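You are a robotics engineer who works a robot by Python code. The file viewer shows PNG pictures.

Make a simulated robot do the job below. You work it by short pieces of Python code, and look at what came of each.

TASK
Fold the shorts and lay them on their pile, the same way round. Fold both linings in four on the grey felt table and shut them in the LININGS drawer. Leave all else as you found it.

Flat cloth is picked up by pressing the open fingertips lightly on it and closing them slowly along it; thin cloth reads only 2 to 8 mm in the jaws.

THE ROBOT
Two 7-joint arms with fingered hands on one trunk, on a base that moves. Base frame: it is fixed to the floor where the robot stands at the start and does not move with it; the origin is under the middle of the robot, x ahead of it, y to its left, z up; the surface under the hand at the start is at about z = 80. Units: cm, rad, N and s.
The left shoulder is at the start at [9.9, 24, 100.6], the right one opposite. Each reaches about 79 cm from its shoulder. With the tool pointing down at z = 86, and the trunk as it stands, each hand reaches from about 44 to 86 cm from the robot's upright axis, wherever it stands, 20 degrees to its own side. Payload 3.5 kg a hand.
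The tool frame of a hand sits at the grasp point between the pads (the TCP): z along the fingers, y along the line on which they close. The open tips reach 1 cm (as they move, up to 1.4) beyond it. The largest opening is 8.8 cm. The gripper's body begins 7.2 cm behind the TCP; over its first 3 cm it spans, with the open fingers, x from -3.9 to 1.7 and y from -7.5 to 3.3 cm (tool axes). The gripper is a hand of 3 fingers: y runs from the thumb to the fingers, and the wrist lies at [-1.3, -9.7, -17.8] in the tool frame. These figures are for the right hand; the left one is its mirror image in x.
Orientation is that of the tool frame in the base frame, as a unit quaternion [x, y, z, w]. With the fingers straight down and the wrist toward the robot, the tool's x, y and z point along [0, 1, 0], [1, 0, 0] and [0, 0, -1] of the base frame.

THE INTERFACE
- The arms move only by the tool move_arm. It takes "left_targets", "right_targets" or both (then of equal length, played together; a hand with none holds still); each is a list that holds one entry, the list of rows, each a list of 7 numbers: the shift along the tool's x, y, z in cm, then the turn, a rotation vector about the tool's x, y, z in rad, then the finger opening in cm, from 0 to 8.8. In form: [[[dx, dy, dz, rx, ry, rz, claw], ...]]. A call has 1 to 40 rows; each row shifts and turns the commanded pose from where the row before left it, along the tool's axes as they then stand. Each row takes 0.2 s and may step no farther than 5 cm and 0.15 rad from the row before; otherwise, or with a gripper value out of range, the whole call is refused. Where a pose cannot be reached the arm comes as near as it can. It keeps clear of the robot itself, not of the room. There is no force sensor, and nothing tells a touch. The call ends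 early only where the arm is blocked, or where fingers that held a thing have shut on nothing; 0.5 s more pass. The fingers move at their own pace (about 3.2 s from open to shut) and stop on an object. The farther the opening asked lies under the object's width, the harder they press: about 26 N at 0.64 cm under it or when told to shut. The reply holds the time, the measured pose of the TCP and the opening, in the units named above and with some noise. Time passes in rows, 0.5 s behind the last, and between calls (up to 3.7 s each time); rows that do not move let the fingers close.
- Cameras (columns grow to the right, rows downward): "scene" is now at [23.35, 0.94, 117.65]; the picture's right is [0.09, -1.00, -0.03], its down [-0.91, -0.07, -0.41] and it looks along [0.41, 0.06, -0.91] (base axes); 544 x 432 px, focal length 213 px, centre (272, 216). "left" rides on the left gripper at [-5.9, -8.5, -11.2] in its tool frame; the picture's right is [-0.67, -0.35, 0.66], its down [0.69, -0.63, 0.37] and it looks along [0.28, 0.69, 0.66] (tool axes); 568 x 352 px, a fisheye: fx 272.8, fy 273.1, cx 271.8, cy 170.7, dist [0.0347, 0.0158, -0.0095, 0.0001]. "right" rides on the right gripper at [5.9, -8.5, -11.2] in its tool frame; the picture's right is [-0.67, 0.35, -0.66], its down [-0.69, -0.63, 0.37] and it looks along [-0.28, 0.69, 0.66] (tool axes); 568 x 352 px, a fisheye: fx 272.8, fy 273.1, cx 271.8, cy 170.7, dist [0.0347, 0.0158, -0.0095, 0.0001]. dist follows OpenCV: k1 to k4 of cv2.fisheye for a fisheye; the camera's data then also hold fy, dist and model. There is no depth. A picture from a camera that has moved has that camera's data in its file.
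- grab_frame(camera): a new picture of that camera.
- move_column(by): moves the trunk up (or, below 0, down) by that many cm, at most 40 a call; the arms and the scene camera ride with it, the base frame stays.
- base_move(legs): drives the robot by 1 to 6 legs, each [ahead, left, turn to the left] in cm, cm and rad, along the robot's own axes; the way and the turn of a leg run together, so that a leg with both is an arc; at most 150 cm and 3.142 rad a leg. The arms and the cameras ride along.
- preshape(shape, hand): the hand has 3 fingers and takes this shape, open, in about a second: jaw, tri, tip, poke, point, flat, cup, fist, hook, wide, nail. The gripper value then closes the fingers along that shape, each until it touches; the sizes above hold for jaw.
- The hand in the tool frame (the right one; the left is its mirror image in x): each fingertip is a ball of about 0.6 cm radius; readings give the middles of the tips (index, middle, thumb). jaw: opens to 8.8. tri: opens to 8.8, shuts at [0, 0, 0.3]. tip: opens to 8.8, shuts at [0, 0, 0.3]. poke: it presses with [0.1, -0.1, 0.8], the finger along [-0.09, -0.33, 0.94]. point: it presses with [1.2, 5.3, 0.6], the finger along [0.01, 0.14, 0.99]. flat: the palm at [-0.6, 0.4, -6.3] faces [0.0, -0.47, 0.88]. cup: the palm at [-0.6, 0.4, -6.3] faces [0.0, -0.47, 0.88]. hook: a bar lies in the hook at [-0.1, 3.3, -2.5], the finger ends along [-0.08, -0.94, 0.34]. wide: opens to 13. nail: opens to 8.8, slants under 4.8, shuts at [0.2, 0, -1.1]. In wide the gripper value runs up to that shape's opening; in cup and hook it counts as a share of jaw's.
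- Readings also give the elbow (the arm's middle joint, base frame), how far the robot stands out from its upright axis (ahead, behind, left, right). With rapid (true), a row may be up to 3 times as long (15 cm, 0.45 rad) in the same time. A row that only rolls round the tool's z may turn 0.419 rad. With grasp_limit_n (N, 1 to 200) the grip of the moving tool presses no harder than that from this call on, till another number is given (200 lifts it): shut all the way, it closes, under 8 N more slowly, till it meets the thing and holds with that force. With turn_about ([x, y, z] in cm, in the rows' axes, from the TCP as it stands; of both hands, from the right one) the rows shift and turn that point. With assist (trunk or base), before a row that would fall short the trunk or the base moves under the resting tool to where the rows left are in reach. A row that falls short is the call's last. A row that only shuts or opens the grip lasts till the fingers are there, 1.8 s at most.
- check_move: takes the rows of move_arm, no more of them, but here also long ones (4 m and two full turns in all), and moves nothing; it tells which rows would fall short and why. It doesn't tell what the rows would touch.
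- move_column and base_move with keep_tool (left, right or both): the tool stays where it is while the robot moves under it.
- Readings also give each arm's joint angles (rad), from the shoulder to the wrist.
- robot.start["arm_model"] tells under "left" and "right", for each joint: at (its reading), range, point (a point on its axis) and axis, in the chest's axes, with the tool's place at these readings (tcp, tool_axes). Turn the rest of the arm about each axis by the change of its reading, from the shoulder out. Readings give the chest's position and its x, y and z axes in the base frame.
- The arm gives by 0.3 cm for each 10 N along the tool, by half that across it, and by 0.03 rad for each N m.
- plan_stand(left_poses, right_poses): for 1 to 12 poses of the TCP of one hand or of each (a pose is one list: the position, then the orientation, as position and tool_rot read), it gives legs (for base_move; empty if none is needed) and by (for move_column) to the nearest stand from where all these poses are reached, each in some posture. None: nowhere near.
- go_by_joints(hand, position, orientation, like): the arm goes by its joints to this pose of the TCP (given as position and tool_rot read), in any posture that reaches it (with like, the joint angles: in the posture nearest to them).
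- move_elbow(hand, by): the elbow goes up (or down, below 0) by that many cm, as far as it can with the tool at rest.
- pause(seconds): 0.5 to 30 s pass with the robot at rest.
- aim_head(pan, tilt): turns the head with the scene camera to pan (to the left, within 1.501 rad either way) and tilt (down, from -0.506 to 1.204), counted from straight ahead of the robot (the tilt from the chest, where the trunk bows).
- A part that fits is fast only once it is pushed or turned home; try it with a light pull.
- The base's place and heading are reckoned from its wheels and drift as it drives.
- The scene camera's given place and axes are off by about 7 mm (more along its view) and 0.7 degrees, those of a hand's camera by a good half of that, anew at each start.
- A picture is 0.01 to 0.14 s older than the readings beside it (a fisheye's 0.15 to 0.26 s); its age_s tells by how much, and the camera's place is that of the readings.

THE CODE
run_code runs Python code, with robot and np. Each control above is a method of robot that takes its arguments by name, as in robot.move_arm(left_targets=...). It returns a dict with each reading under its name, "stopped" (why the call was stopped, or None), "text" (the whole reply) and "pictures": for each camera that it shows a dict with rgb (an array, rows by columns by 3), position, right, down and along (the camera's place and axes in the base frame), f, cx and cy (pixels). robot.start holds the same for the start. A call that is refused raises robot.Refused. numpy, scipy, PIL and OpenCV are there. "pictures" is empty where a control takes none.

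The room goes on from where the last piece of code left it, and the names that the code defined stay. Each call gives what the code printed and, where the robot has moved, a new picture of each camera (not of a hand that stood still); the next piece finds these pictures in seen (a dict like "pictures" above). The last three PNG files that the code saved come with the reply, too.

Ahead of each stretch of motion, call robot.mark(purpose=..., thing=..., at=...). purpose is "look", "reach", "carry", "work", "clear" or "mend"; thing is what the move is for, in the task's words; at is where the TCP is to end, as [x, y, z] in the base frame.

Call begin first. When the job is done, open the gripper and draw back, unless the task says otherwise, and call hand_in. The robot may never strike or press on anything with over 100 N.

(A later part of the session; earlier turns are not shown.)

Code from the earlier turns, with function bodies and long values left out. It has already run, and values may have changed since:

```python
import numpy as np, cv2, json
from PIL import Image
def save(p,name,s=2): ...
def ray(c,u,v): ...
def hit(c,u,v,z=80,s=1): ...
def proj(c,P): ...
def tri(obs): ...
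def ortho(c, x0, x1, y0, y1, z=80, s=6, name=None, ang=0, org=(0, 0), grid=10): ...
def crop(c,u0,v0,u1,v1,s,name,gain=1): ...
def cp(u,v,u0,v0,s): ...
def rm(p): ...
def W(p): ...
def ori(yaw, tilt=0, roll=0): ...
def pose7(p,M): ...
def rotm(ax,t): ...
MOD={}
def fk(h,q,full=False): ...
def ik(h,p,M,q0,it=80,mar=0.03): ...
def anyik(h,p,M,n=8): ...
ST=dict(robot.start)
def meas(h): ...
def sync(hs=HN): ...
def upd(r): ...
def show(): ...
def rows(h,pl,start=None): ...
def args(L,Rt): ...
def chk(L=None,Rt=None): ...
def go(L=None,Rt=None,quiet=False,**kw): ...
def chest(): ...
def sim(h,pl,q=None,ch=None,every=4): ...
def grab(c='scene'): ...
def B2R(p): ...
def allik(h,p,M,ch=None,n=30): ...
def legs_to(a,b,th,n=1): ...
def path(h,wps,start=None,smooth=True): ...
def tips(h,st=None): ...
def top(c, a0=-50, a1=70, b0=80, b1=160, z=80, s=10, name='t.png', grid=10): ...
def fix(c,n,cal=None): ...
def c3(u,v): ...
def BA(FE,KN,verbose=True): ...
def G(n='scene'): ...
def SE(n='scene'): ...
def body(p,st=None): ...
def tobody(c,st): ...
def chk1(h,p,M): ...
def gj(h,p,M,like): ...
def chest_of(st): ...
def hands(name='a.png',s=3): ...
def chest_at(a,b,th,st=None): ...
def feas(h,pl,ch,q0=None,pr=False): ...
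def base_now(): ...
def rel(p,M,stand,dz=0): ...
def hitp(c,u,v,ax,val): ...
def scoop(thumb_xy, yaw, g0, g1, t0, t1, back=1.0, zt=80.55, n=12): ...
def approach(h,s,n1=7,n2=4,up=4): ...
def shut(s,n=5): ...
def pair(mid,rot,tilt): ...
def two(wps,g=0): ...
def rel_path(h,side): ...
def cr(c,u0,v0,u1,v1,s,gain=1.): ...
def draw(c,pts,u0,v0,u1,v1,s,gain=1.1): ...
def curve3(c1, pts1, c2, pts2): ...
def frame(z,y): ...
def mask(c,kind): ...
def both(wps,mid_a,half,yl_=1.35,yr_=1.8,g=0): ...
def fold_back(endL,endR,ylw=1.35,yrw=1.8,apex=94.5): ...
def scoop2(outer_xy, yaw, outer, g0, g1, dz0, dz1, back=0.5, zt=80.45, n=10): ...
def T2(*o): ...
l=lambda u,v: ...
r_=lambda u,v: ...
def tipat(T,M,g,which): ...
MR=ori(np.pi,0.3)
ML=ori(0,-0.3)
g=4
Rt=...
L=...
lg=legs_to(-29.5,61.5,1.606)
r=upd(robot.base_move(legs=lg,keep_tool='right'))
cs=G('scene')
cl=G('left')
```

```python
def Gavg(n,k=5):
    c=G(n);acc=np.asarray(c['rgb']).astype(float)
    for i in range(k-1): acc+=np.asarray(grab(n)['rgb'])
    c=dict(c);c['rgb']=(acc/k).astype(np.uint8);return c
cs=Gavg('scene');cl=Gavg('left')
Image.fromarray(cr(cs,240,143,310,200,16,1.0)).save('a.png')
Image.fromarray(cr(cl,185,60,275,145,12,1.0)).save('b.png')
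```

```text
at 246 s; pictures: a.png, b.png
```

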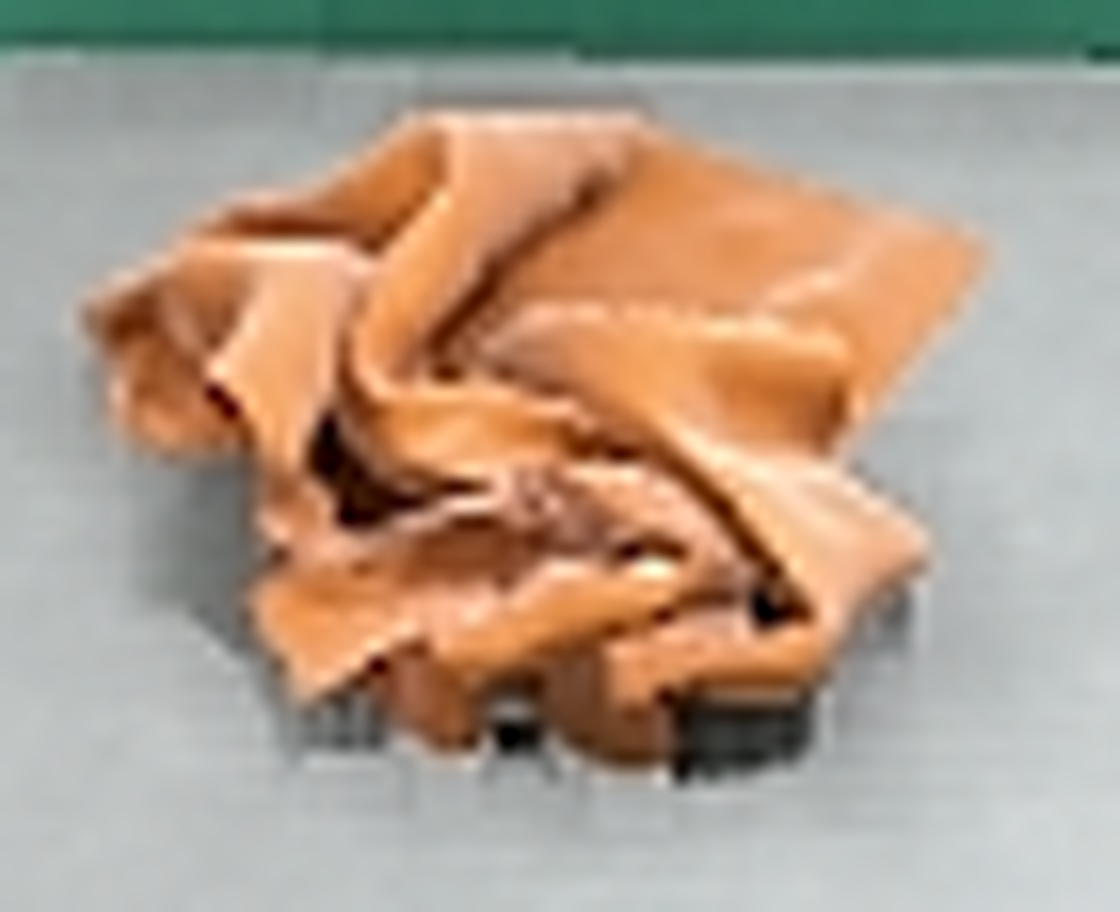

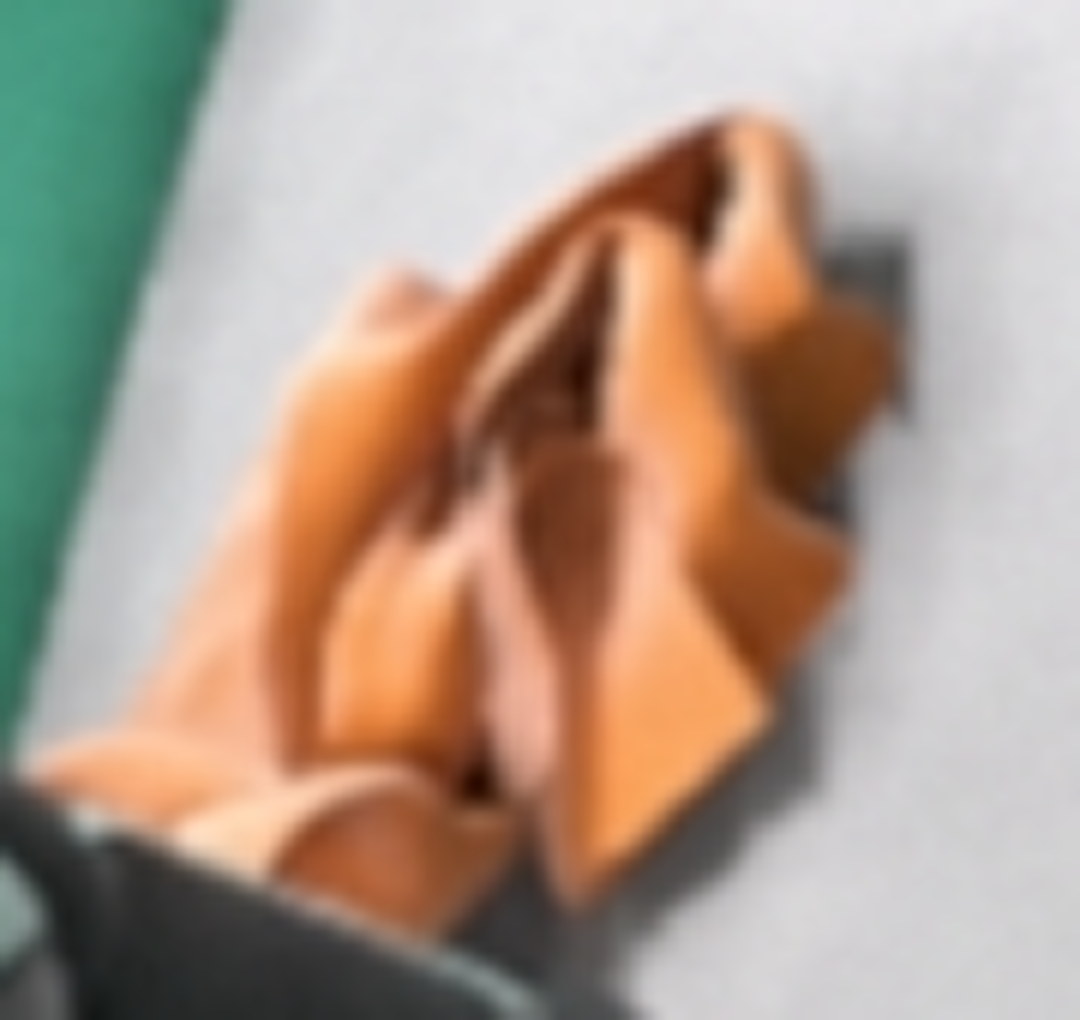

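```python
s_=lambda u,v:(cs,*cp(u,v,240,143,16)); l=lambda u,v:(cl,*cp(u,v,185,60,12))
T2(s_(305,697),l(772,712))
T2(s_(252,600),l(578,912))
T2(s_(420,640),l(690,570))
T2(s_(455,750),l(852,560))
T2(s_(660,765),l(898,370))
T2(s_(610,670),l(730,340))
for yaw,t in [(0.3,0.2),(0.8,0.3),(1.2,0.4),(1.6,0.5)]:
    print(yaw,t,feas('left',[(np.array([-36,132,82]),ori(yaw,t))],chest(),np.array(ST['left_joint angles']),True))
```

```text
[-37.1 131.   81.3] [array([0. , 0.2]), array([-0.5, -0. ])]
[-38.7 135.1  80.8] [array([-0.1, -0.5]), array([1., 0.])]
[-34.6 132.1  82.3] [array([-0. , -0.1]), array([0.1, 0. ])]
[-33.7 130.7  80.3] [array([-0. , -0.1]), array([0.2, 0. ])]
[-29.2 131.1  79.7] [array([-0., -0.]), array([0., 0.])]
[-30.4 131.5  82.5] [array([-0.1, -0.8]), array([1.5, 0. ])]
left [-36 132  82] [ 1.43  0.19 -0.91  0.11  2.37 -1.17 -1.19] 4.29 [-49.  97. 106.]
0.3 0.2 (np.float64(4.29), np.float64(0.07), 106)
left [-36 132  82] [ 1.24  0.29 -0.7   0.55  1.69 -0.73 -0.61] 0.02 [-54.  95. 102.]
0.8 0.3 (np.float64(0.02), np.float64(0.52), 102)
left [-36 132  82] [ 1.08  0.35 -0.77  0.96  0.63 -0.59  0.61] 0.01 [-57.  93.  98.]
1.2 0.4 (np.float64(0.01), np.float64(0.75), 98)
left [-36 132  82] [ 1.01  0.18 -0.67  0.99 -0.04 -0.92  1.35] 0.02 [-53.  91.  95.]
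1.6 0.5 (np.float64(0.02), np.float64(0.58), 95)
at 246 s; pictures: none, as the robot has not moved
```

```python
L=path('left',[(7,[-46,120,93],ori(0.95,0.3),4.5),(5,[-38.5,126.5,87],ori(1.2,0.5),4.5)])
r=chk(L)
if 'every row' in r['text']:
    go(L)
    cs=G('scene');cl=Gavg('left',3)
    Image.fromarray(cr(cl,100,80,420,352,4,1.0)).save('b.png')
```

```text
left_targets 12 maxstep 3.04 0.067
every row is in reach
left fingertips at the last pose, as now bent (base frame): [[14.0, 133.1, 87.8], [13.1, 134.1, 87.9], [10.5, 130.1, 85.6]]
t 249.8 stopped None base [-29.   61.1] 1.617 out [70.0, 26.0, 42.0, 60.0] trunk [-21.6, 23.9] chest [-28.8  63.  113.8]
left [-38.56 126.54  87.03] cmd [-38.5 126.5  87. ] z [ 0.17  0.45 -0.88] y [0.32 0.82 0.48] gap 4.41 q [0.874, 0.532, -0.675, 1.51, 0.501, -0.813, 0.824] elb [-63.8  88.6  95.3]
right [-5.84 99.83 95.9 ] cmd [-6.01 99.85 95.95] z [-0.09  0.03 -1.  ] y [-0.95  0.29  0.1 ] gap 3.93 q [1.047, 1.803, -1.052, 2.272, 2.377, -0.761, -0.59] elb [ 23.2  76.4 121. ]
at 250 s; pictures: scene, left, b.png
```

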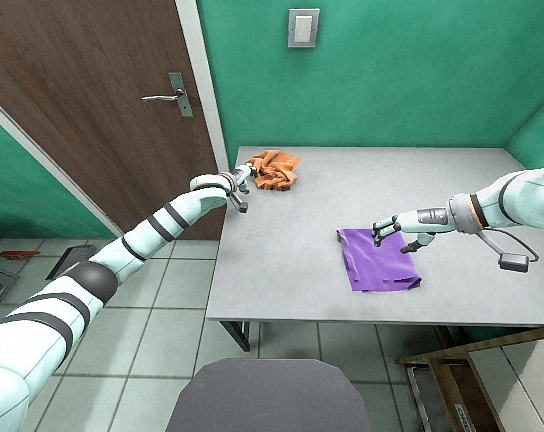

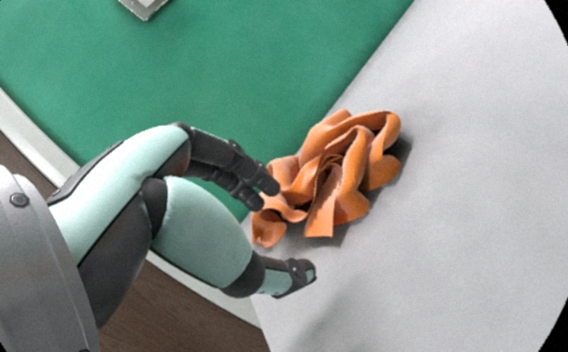

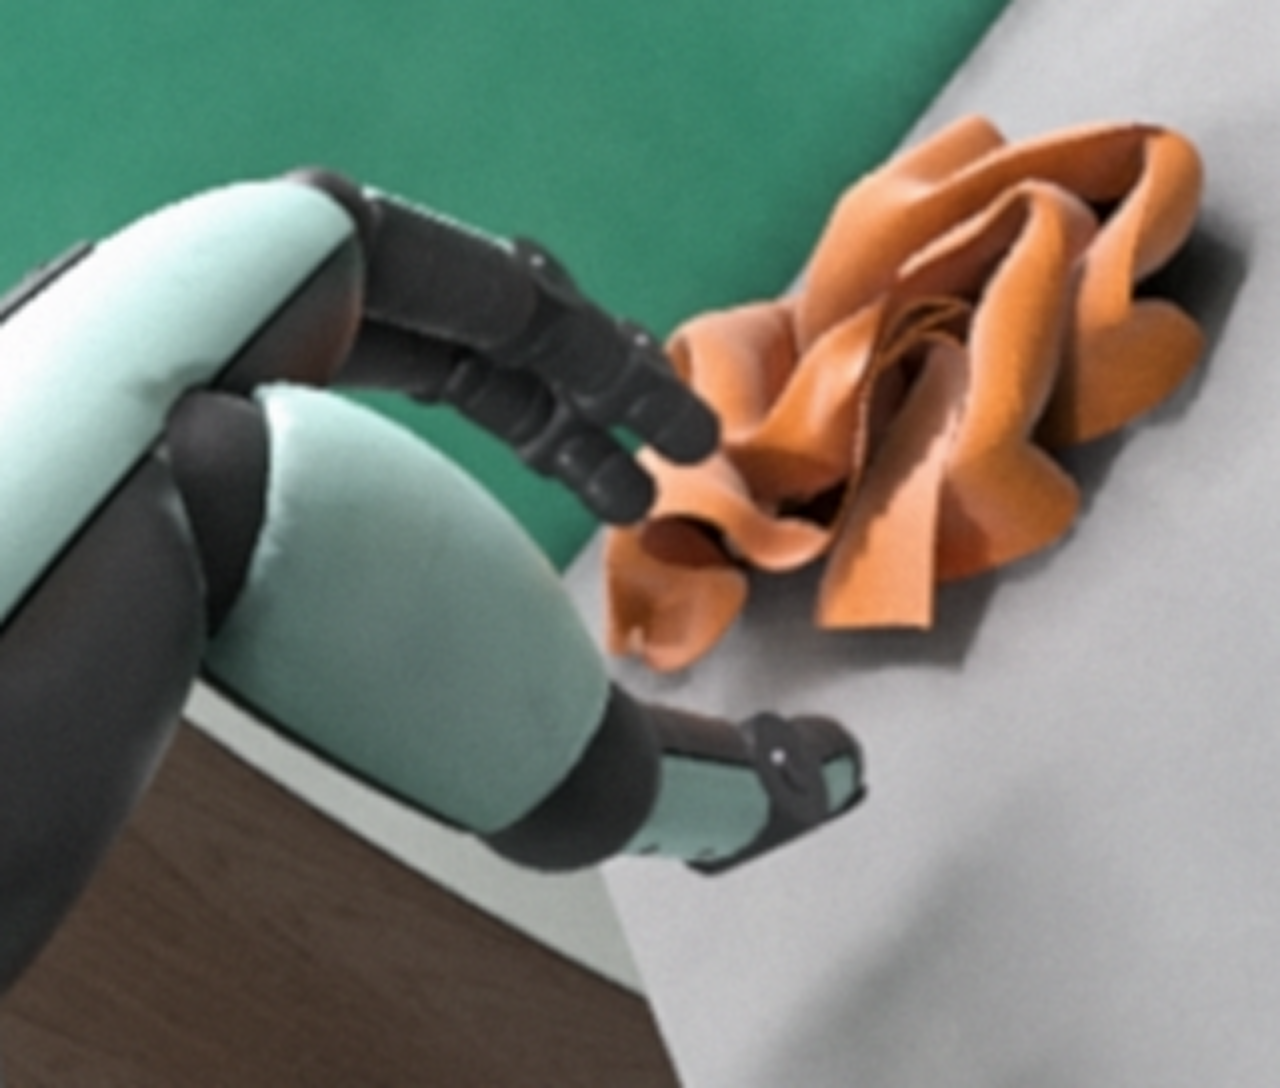

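```python
cs0=s_(0,0)[0]
l2=lambda u,v:(cl,*cp(u,v,100,80,4))
cs_a=seen and None
T2(l2(930,628),(cs,*cp(305,697,240,143,16)))
T2(l2(818,627),(cs,*cp(252,600,240,143,16)))
T2(l2(943,465),(cs,*cp(420,640,240,143,16)))
print(hitp(cl,*cp(963,665,100,80,4),2,80.05))
for z in (81.3,81.8,82.3,83,84): print(z,hitp(cl,*cp(890,505,100,80,4),2,z),hitp(cl,*cp(850,510,100,80,4),2,z),hitp(cl,*cp(862,420,100,80,4),2,z))
for (u,v) in [(380,560),(450,520),(330,560)]: print([hitp(cs,*cp(u,v,240,143,16),2,z) for z in (81.5,82.5,83.5)])
```

```text
[-37.1 132.7  79.8] [array([-0.7,  0.3]), array([0.2, 0.1])]
[-38.6 134.9  80.8] [array([ 0.3, -0.2]), array([-0.1, -0. ])]
[-34.4 131.9  82.4] [array([-0.4,  0.1]), array([0.1, 0.1])]
[-37.3 130.4  80. ]
81.3 [-35.4 134.9  81.3] [-35.9 136.4  81.3] [-33.7 139.3  81.3]
81.8 [-35.5 133.9  81.8] [-36.  135.3  81.8] [-33.9 138.1  81.8]
82.3 [-35.5 132.9  82.3] [-36.1 134.3  82.3] [-34.  136.9  82.3]
83 [-35.7 131.5  83. ] [-36.2 132.8  83. ] [-34.3 135.3  83. ]
84 [-35.9 129.6  84. ] [-36.3 130.7  84. ] [-34.6 132.9  84. ]
[array([-35.6, 135.6,  81.5]), array([-35.5, 134.4,  82.5]), array([-35.3, 133.3,  83.5])]
[array([-34.1, 137. ,  81.5]), array([-34. , 135.9,  82.5]), array([-33.9, 134.7,  83.5])]
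[array([-36.8, 135.5,  81.5]), array([-36.6, 134.4,  82.5]), array([-36.4, 133.2,  83.5])]
at 250 s; pictures: none, as the robot has not moved
```

```python
print(hitp(cl,*cp(930,628,100,80,4),2,81.3))
s=scoop((-37.85,129.0),1.2,4.5,0.4,0.55,0.5,back=0.35,zt=80.68,n=9)
L=path('left',[(4,s[0][0],s[0][1],4.5)])+s[1:]+shut(s,4)
r=chk(L);print(s[0][0],s[-1][0])
if 'every row' in r['text']:
    robot.mark(purpose='reach',thing='orange lining',at=list(W(s[-1][0])))
    go(L)
    cl=G('left');Image.fromarray(cr(cl,150,100,420,320,4,1.0)).save('b.png')
```

```text
[-37.1 130.3  81.3]
left_targets 17 maxstep 2.16 0.013
every row is in reach
left fingertips at the last pose, as now bent (base frame): [[18.3, 137.9, 82.4], [17.3, 139.1, 82.3], [14.4, 134.7, 79.7]]
[-37.00920819 131.16264403  82.39585691] [-36.50632164 132.45614447  81.29492171]
t 254.0 stopped None base [-29.   61.1] 1.617 out [75.0, 26.0, 36.0, 60.0] trunk [-21.6, 23.9] chest [-28.8  63.  113.8]
left [-36.61 132.46  81.32] cmd [-36.51 132.46  81.29] z [ 0.17  0.45 -0.87] y [0.32 0.81 0.49] gap 0.21 q [1.026, 0.363, -0.77, 0.988, 0.428, -0.45, 0.691] elb [-57.8  91.9  96.8]
right [-5.82 99.84 95.9 ] cmd [-6.01 99.85 95.95] z [-0.09  0.03 -1.  ] y [-0.95  0.29  0.1 ] gap 3.93 q [1.047, 1.803, -1.052, 2.272, 2.377, -0.759, -0.59] elb [ 23.2  76.4 121.1]
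at 254 s; pictures: scene, left, b.png
```

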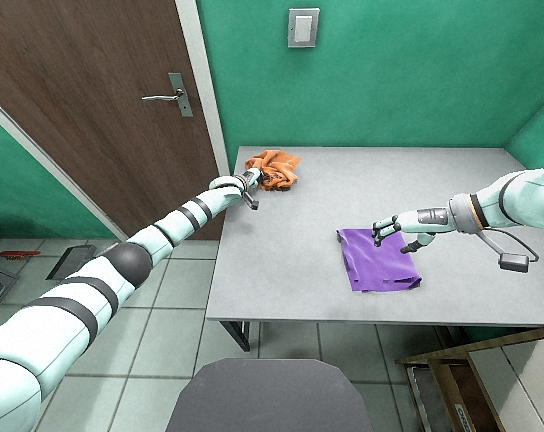

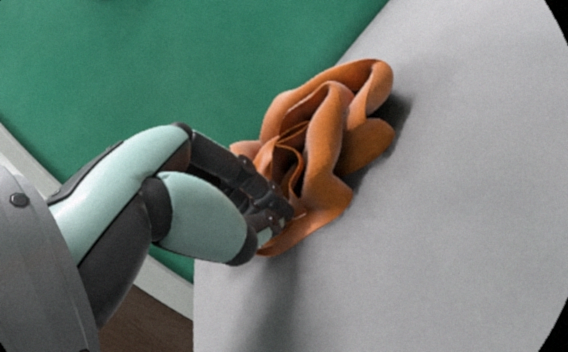

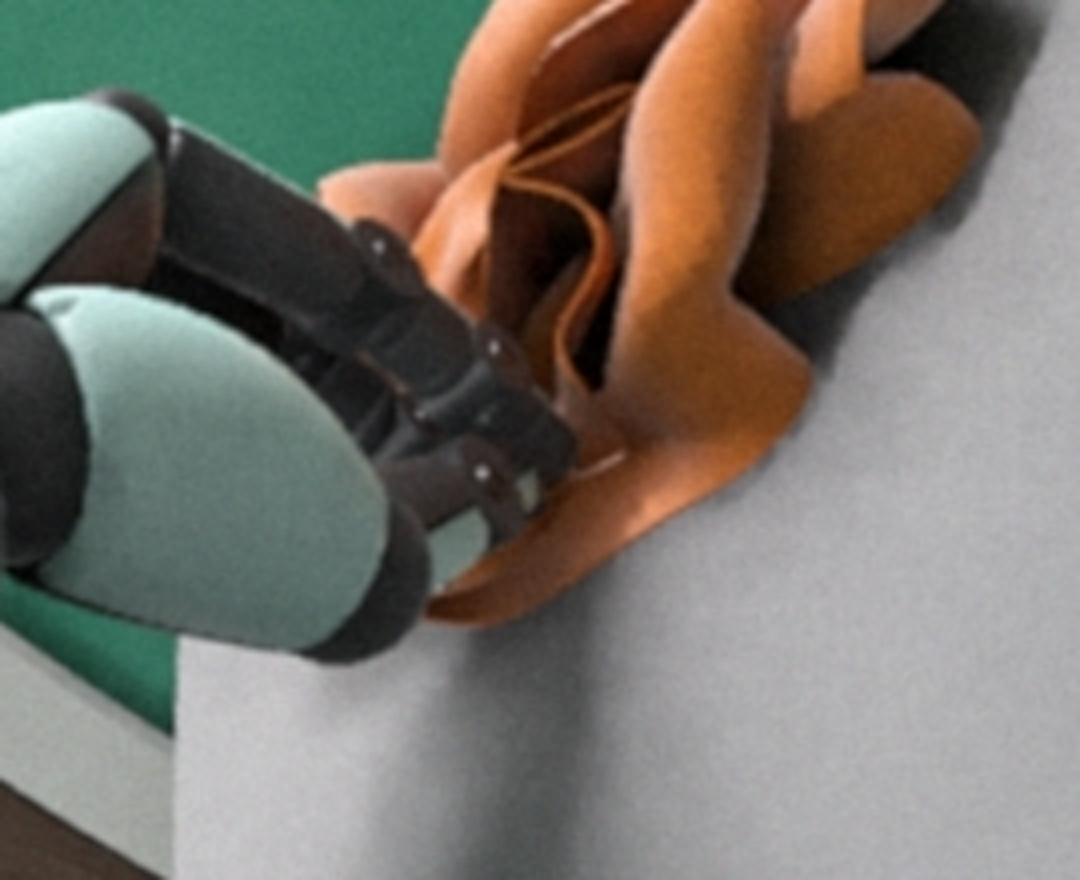

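```python
L=path('left',[(5,[-36.5,131,89],ori(1.2,0.5),0)])
r=chk(L)
if 'every row' in r['text']:
    robot.mark(purpose='carry',thing='orange lining',at=list(W([-36,110,130])))
    go(L)
    cl=G('left');Image.fromarray(cr(cl,150,100,450,352,4,1.0)).save('b.png')
```

```text
left_targets 5 maxstep 2.1 0.0
every row is in reach
left fingertips at the last pose, as now bent (base frame): [[16.5, 135.2, 89.1], [15.1, 136.1, 89.1], [15.8, 135.2, 89.4]]
t 255.6 stopped None base [-29.   61.1] 1.617 out [73.0, 26.0, 38.0, 60.0] trunk [-21.6, 23.9] chest [-28.8  63.  113.8]
left [-36.56 130.94  89.05] cmd [-36.5 131.   89. ] z [ 0.17  0.44 -0.88] y [0.32 0.82 0.48] gap 0.23 q [1.04, 0.468, -0.716, 1.285, 0.579, -0.754, 0.761] elb [-60.8  92.   98.3]
right [-5.82 99.85 95.9 ] cmd [-6.01 99.85 95.95] z [-0.09  0.03 -1.  ] y [-0.95  0.29  0.1 ] gap 3.93 q [1.047, 1.803, -1.052, 2.272, 2.377, -0.759, -0.59] elb [ 23.2  76.4 121.1]
at 256 s; pictures: scene, left, b.png
```

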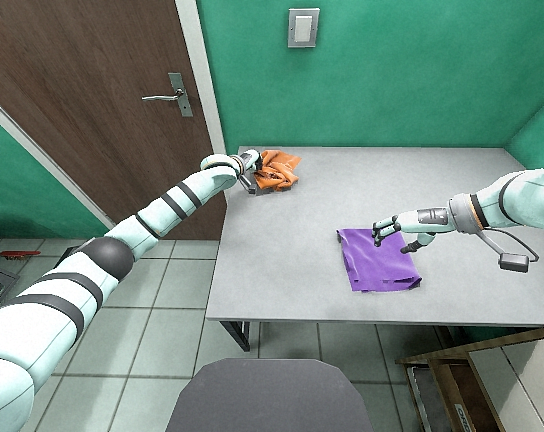

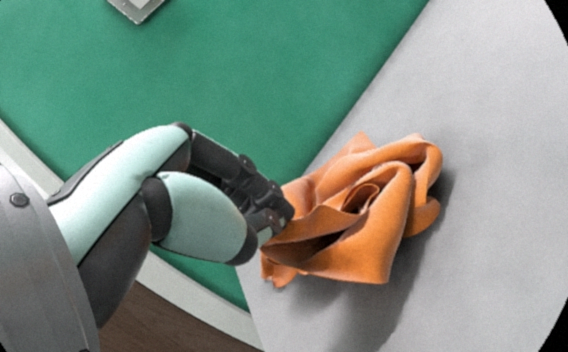

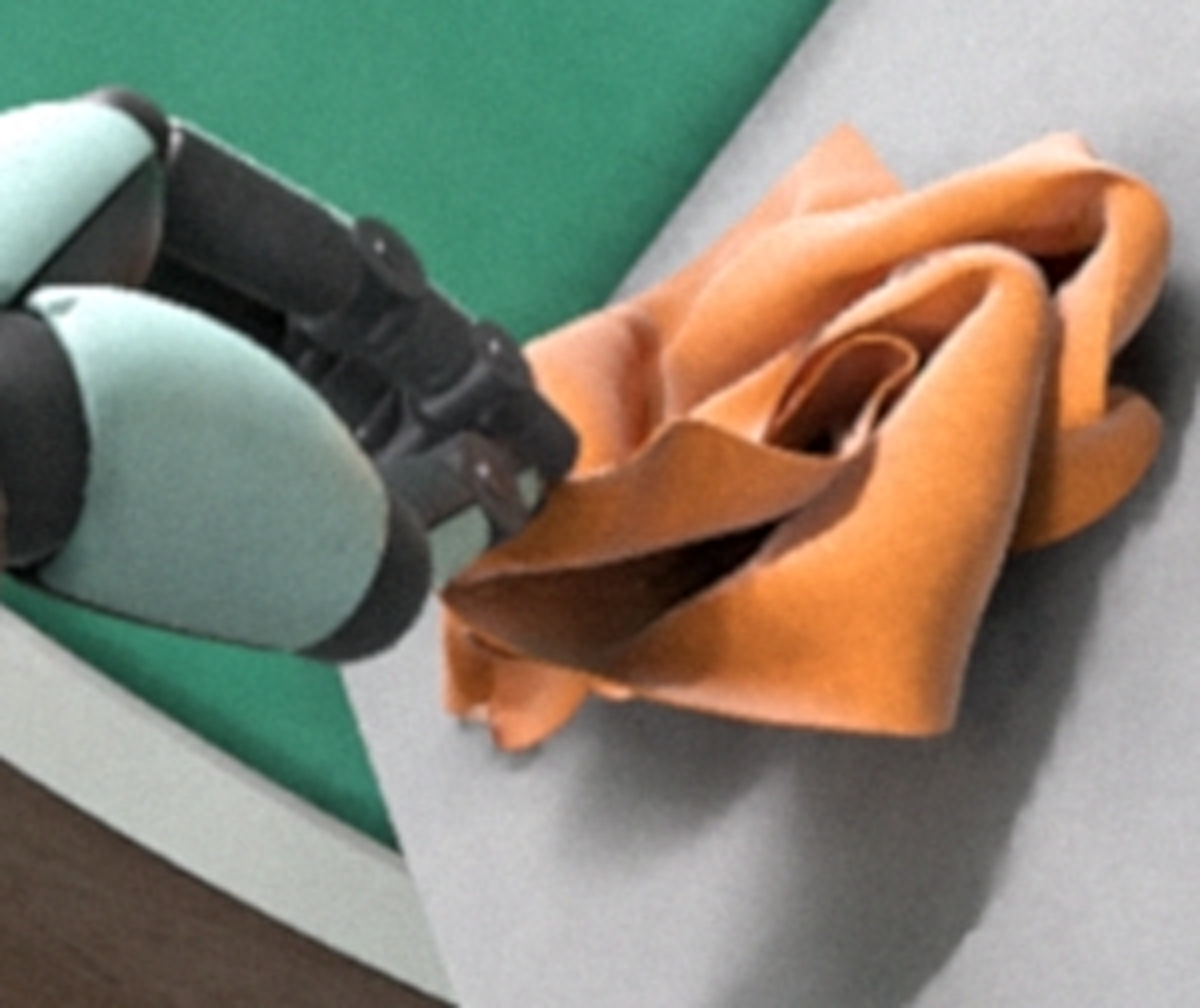

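```python
MR0=frame([-.68,.5,-.53],[.6,.8,0])
L=path('left',[(7,[-36,127,106],ori(1.2,0.55),0),(10,[-35,112,130],ori(1.15,0.7),0)])
Rt=path('right',[(17,[-16,100,100],MR0,5)])
r=chk(L,Rt);sim('left',L);sim('right',Rt)
```

```text
left_targets 17 maxstep 3.57 0.016
right_targets 17 maxstep 0.86 0.12
right hand would fall short: row 9, 10, 11, 12, 13, 14, 15, 16, 17 (row 9: joint 4 at its end (1 is at the shoulder); short by 0.4 cm and 0.052 rad; the last pose is in reach with the trunk moved by 10.0 cm; with assist the robot looks for a place from which the rows are in reach)
left fingertips at the last pose, as now bent (base frame): [[10.7, 116.9, 130.2], [9.5, 117.7, 130.1], [10.0, 116.9, 130.4]]
right fingertips at the last pose, as now bent (base frame): [[24.8, 100.4, 100.2], [25.2, 99.8, 99.0], [20.6, 97.4, 99.9]]
left 3 [-36.3 129.3  97.7] [ 1.1   0.54 -0.65  1.48  0.7  -0.98  0.84] err 0.0 elb [-62.  93. 101.]
left 7 [-35.9 126.  108.6] [ 1.21  0.61 -0.57  1.68  0.88 -1.27  0.97] err 0.0 elb [-63.  94. 105.]
left 11 [-35.4 119.  120.4] [ 1.38  0.69 -0.47  1.9   1.14 -1.61  1.18] err 0.0 elb [-64.  95. 111.]
left 15 [-35.  112.7 129.2] [ 1.57  0.75 -0.41  2.    1.37 -1.83  1.36] err 0.0 elb [-64.  96. 117.]
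left 16 [-35. 112. 130.] [ 1.58  0.76 -0.4   2.01  1.38 -1.84  1.37] err 0.02 elb [-64.  96. 117.]
right 3 [-7.9 99.9 96.7] [ 0.99  1.87 -1.1   2.37  2.28 -0.36 -0.35] err 0.01 elb [ 24.  75. 122.]
right 7 [-10.9  99.9  97.9] [ 0.05  1.52 -0.05  2.48  1.26 -0.55  1.03] err 0.12 elb [ 25.  72. 111.]
right 8 [-11.6  99.9  98.2] [ 0.07  1.3   0.    2.48  1.31 -0.77  1.09] err 1.07 elb [ 24.  72. 105.]
right 9 [-12.4  99.9  98.6] [ 0.09  1.19  0.    2.48  1.28 -0.86  1.2 ] err 2.06 elb [ 23.  72. 102.]
right 10 [-13.2 100.   98.9] [ 0.12  1.07  0.    2.48  1.25 -0.97  1.31] err 3.04 elb [21. 72. 99.]
right 11 [-13.9 100.   99.1] [ 0.14  0.95  0.    2.48  1.22 -1.07  1.41] err 4.02 elb [19. 72. 96.]
right 12 [-14.5 100.   99.4] [ 0.16  0.83  0.    2.48  1.18 -1.19  1.51] err 4.97 elb [17. 73. 93.]
right 13 [-15.  100.   99.6] [ 0.18  0.7   0.    2.48  1.14 -1.31  1.6 ] err 5.88 elb [14. 73. 90.]
right 14 [-15.5 100.   99.8] [ 0.2   0.56  0.    2.48  1.09 -1.43  1.69] err 6.74 elb [11. 74. 88.]
right 15 [-15.8 100.   99.9] [ 0.22  0.38  0.    2.48  1.01 -1.58  1.75] err 7.5 elb [ 6. 74. 85.]
right 16 [-16. 100. 100.] [ 0.25  0.09  0.    2.48  0.84 -1.77  1.75] err 8.13 elb [-3. 74. 84.]
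at 256 s; pictures: scene
```

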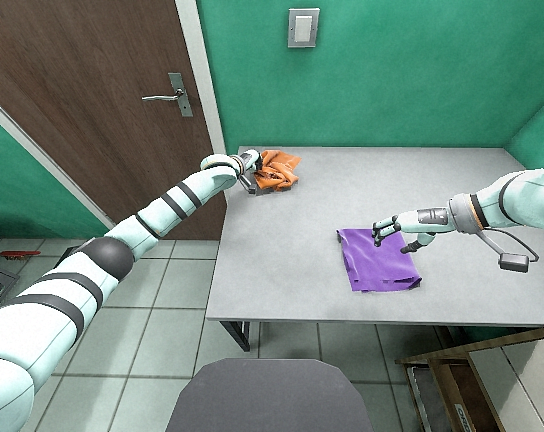

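```python
MR0=frame([-.72,.45,-.53],[.53,.85,0])
L=path('left',[(7,[-36,129,106],ori(1.2,0.55),0),(10,[-35,123,130],ori(1.15,0.8),0)])
Rt=path('right',[(6,[-10,111,98],ori(2.3,0.15,0),4.5),(11,[-17,116,100],MR0,5)])
r=chk(L,Rt);sim('left',L);sim('right',Rt)
print(MOD['right']['rg'])
```

```text
left_targets 17 maxstep 3.13 0.025
right_targets 17 maxstep 2.46 0.14
every row is in reach
left fingertips at the last pose, as now bent (base frame): [[14.9, 127.1, 130.3], [13.6, 127.9, 130.2], [14.1, 127.1, 130.4]]
right fingertips at the last pose, as now bent (base frame): [[29.8, 115.8, 100.3], [30.3, 115.2, 99.0], [25.8, 112.5, 99.9]]
left 3 [-36.3 130.1  97.7] [ 1.12  0.53 -0.66  1.43  0.7  -0.95  0.82] err 0.0 elb [-62.  93. 101.]
left 7 [-35.9 128.5 108.6] [ 1.25  0.59 -0.58  1.56  0.87 -1.17  0.9 ] err 0.0 elb [-62.  95. 106.]
left 11 [-35.4 125.7 120.4] [ 1.41  0.64 -0.5   1.64  1.01 -1.33  0.96] err 0.0 elb [-63.  96. 111.]
left 15 [-35.  123.3 129.2] [ 1.54  0.66 -0.44  1.65  1.08 -1.4   0.99] err 0.0 elb [-62.  96. 115.]
left 16 [-35. 123. 130.] [ 1.54  0.67 -0.44  1.66  1.07 -1.39  0.99] err 0.01 elb [-62.  96. 115.]
right 3 [ -8.5 107.8  97.3] [ 1.21  1.6  -1.11  2.17  1.83 -0.72  0.18] err 0.0 elb [ 22.  82. 118.]
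right 7 [-11.4 112.5  98.5] [ 1.23  1.48 -1.1   2.13  1.38 -0.71  0.94] err 0.0 elb [ 21.  85. 117.]
right 11 [-14.6 114.8  99.4] [ 1.06  1.35 -0.94  2.16  0.95 -0.82  1.81] err 0.02 elb [ 20.  86. 112.]
right 15 [-16.8 115.9 100. ] [ 0.9   1.14 -0.77  2.22  0.72 -1.19  2.53] err 0.01 elb [ 18.  87. 106.]
right 16 [-17. 116. 100.] [ 0.87  1.09 -0.75  2.24  0.7  -1.3   2.69] err 0.01 elb [ 17.  88. 104.]
[[-1.15192  2.96706]
 [-0.40143  2.56563]
 [-2.56563  2.56563]
 [ 0.03491  2.51327]
 [-2.86234  2.86234]
 [-2.86234  2.86234]
 [-3.00197  3.00197]]
at 256 s; pictures: scene
```

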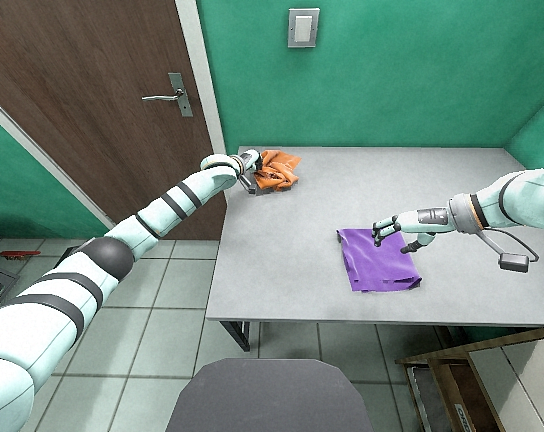

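```python
MR0=frame([-.75,.25,-.6],[.3,.95,0])
Rt=path('right',[(6,[-10,111,98],ori(2.3,0.15,0),4.5),(11,[-17,117,100],MR0,5)])
r=chk(L,Rt)
if 'every row' in r['text']:
    robot.mark(purpose='carry',thing='orange lining',at=list(W([-35,123,130])))
    go(L,Rt)
    cs=G('scene');cl=G('left');cr_=G('right')
    Image.fromarray(cr(cs,190,20,370,230,5,1.0)).save('a.png');save(cr_,'r.png',2)
```

```text
left_targets 17 maxstep 3.13 0.025
right_targets 17 maxstep 2.44 0.12
every row is in reach
left fingertips at the last pose, as now bent (base frame): [[14.9, 127.1, 130.3], [13.6, 127.9, 130.2], [14.1, 127.1, 130.4]]
right fingertips at the last pose, as now bent (base frame): [[29.7, 117.1, 100.2], [30.3, 116.5, 99.0], [26.6, 112.9, 99.9]]
t 259.4 stopped None base [-29.   61.1] 1.617 out [64.0, 26.0, 40.0, 55.0] trunk [-21.6, 23.9] chest [-28.8  63.1 113.8]
left [-35.08 122.98 130.04] cmd [-35. 123. 130.] z [ 0.29  0.65 -0.7 ] y [0.29 0.64 0.71] gap 0.23 q [1.56, 0.681, -0.45, 1.674, 1.086, -1.4, 1.005] elb [-62.7  96.5 115.6]
right [-16.79 117.02 100.01] cmd [-17. 117. 100.] z [-0.76  0.25 -0.6 ] y [0.31 0.95 0.01] gap 4.92 q [0.97, 1.229, -0.82, 2.131, 0.873, -0.932, 2.311] elb [ 18.5  87.3 108.9]
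at 260 s; pictures: scene, right, left, a.png, r.png
```

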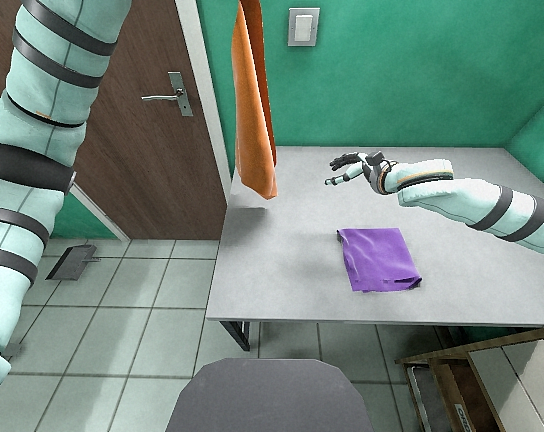

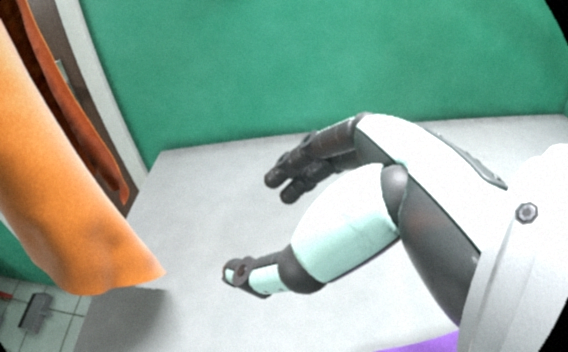

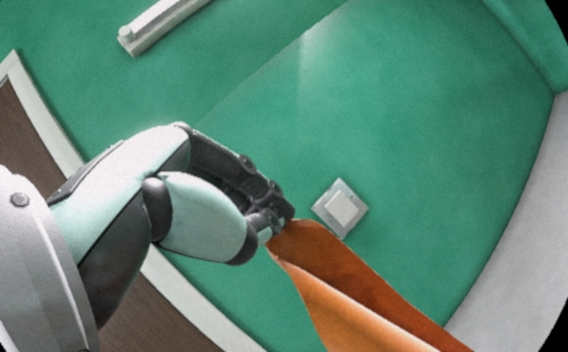

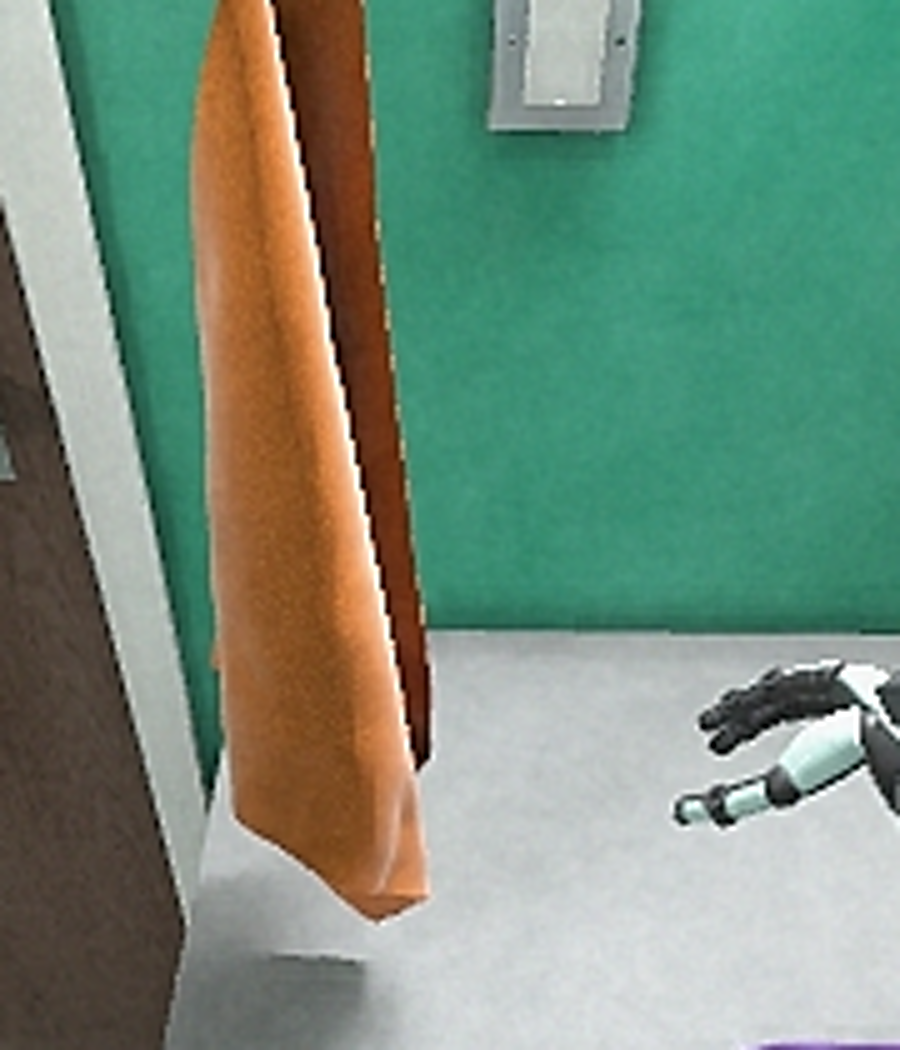

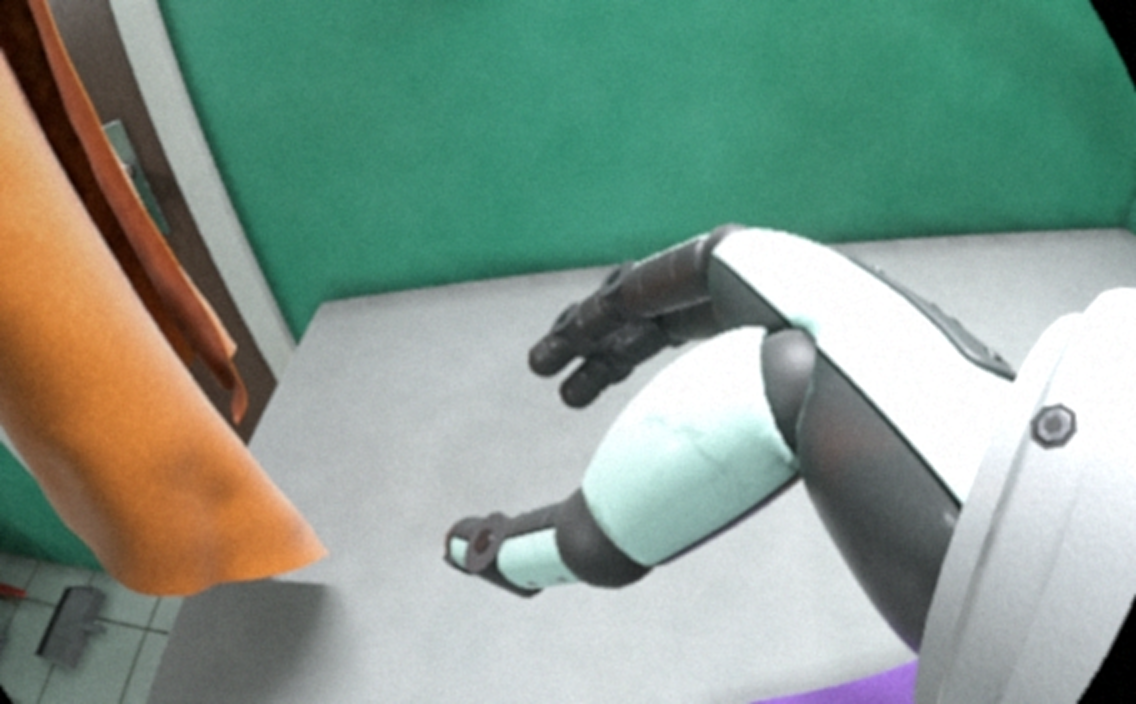

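```python
cs=Gavg('scene',3);cr_=Gavg('right',3)
Image.fromarray(cr(cs,220,120,300,215,11,1.0)).save('a.png');Image.fromarray(cr(cr_,0,100,240,330,5,1.0)).save('b.png')
```

```text
at 264 s; pictures: a.png, b.png
```

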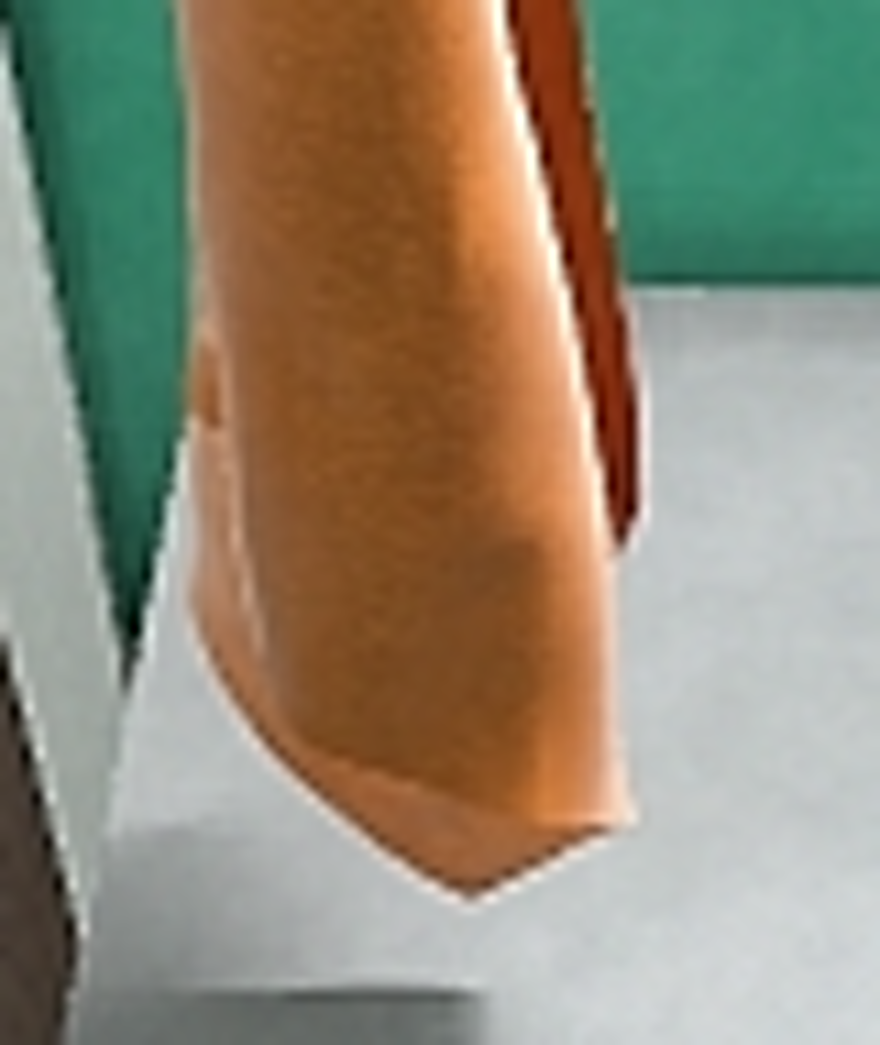

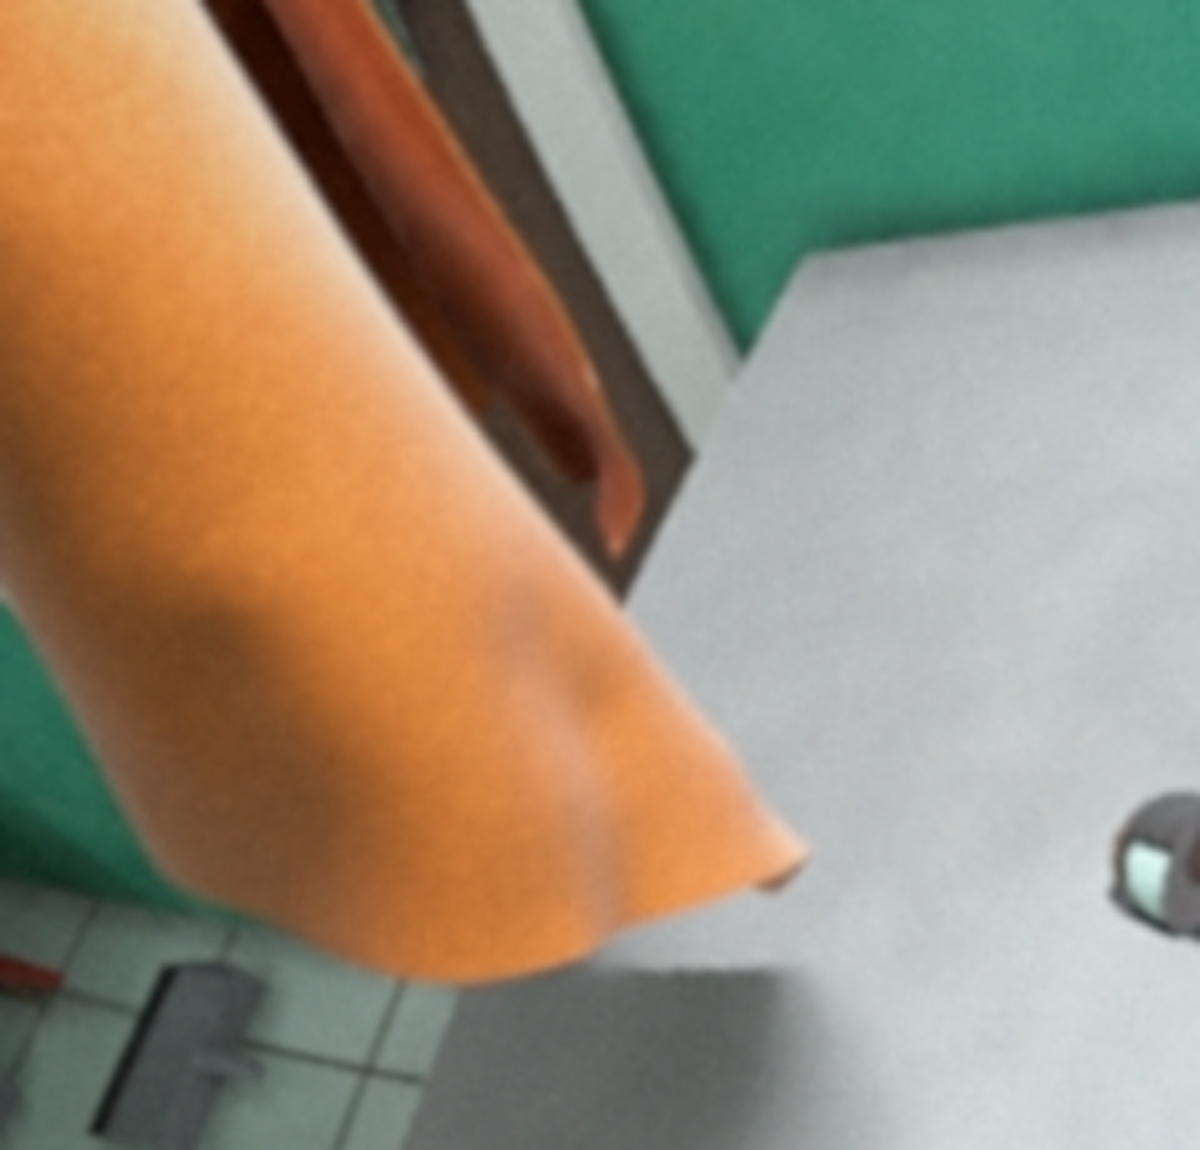

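```python
s_=lambda u,v:(cs,*cp(u,v,220,120,11)); r_=lambda u,v:(cr_,*cp(u,v,0,100,5))
T2(s_(638,823),r_(811,852))
T2(s_(472,902),r_(775,893))
T2(s_(622,552),r_(617,560))
def best(a,cands):
    o=[]
    for q in cands:
        X,e=tri([a,q]);o.append((np.linalg.norm(e[0])+np.linalg.norm(e[1]),np.round(rm(X),1)))
    o.sort(key=lambda t:t[0]);return o[0]
def poly(f,pts,n=30):
    return [f(*(np.array(pts[i])*(1-k)+np.array(pts[i+1])*k)) for i in range(len(pts)-1) for k in np.linspace(0,1,n)]
edge=poly(r_,[(811,852),(760,800),(625,605),(480,420),(350,240),(200,0)])
for q in [(622,750),(615,560),(590,420),(555,240),(505,0)]: print('side',best(s_(*q),edge))
bot=poly(r_,[(811,852),(700,905),(600,945),(480,982),(380,972),(270,925),(170,880)])
for q in [(590,826),(540,820),(480,803),(400,778),(310,755)]: print('bot',best(s_(*q),bot))
print(rm(cs['position']),rm(cr_['position']))
```

```text
[-29.9 120.5  88.4] [array([-0. , -0.1]), array([0.1, 0.2])]
[-34.8 122.8  82.3] [array([0.1, 0.2]), array([-0.2, -0.5])]
[-30.4 121.4  96.7] [array([0. , 0.2]), array([-0.1, -0.6])]
side (np.float64(0.0), array([-30.3, 120.7,  90.8]))
side (np.float64(0.1), array([-30.6, 120.9,  96.9]))
side (np.float64(0.1), array([-31.2, 121. , 100.8]))
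side (np.float64(0.1), array([-31.9, 121.2, 105.3]))
side (np.float64(16.41357585510713), array([-33.2, 122.5, 108.8]))
bot (np.float64(0.0), array([-30.8, 113.7,  95.1]))
bot (np.float64(0.0), array([-31.9, 113.4,  95.6]))
bot (np.float64(0.0), array([-33.2, 113.4,  96.1]))
bot (np.float64(0.0), array([-35. , 113.5,  96.7]))
bot (np.float64(1.6772216266291178), array([-37. , 113.7,  96.9]))
[-28.6  76.2 133.6] [-14.4 107.1 111.2]
at 264 s; pictures: none, as the robot has not moved
```

```python
cs=Gavg('scene',6);cr_=Gavg('right',8);cl=Gavg('left',3)
def enh(c,u0,v0,u1,v1,s,k=2.5,sg=5):
    im=np.asarray(c['rgb']).astype(np.float32);bl=cv2.GaussianBlur(im,(0,0),sg);e=np.clip(bl+k*(im-bl),0,255).astype(np.uint8)
    return cv2.resize(e[v0:v1,u0:u1],None,fx=s,fy=s,interpolation=cv2.INTER_CUBIC)
Image.fromarray(enh(cs,220,120,300,215,11,2,3)).save('a.png');Image.fromarray(enh(cr_,0,100,240,330,5,4,5)).save('b.png')
Image.fromarray(enh(cl,240,190,520,352,4,2,5)).save('c.png')
```

```text
at 266 s; pictures: a.png, b.png, c.png
```

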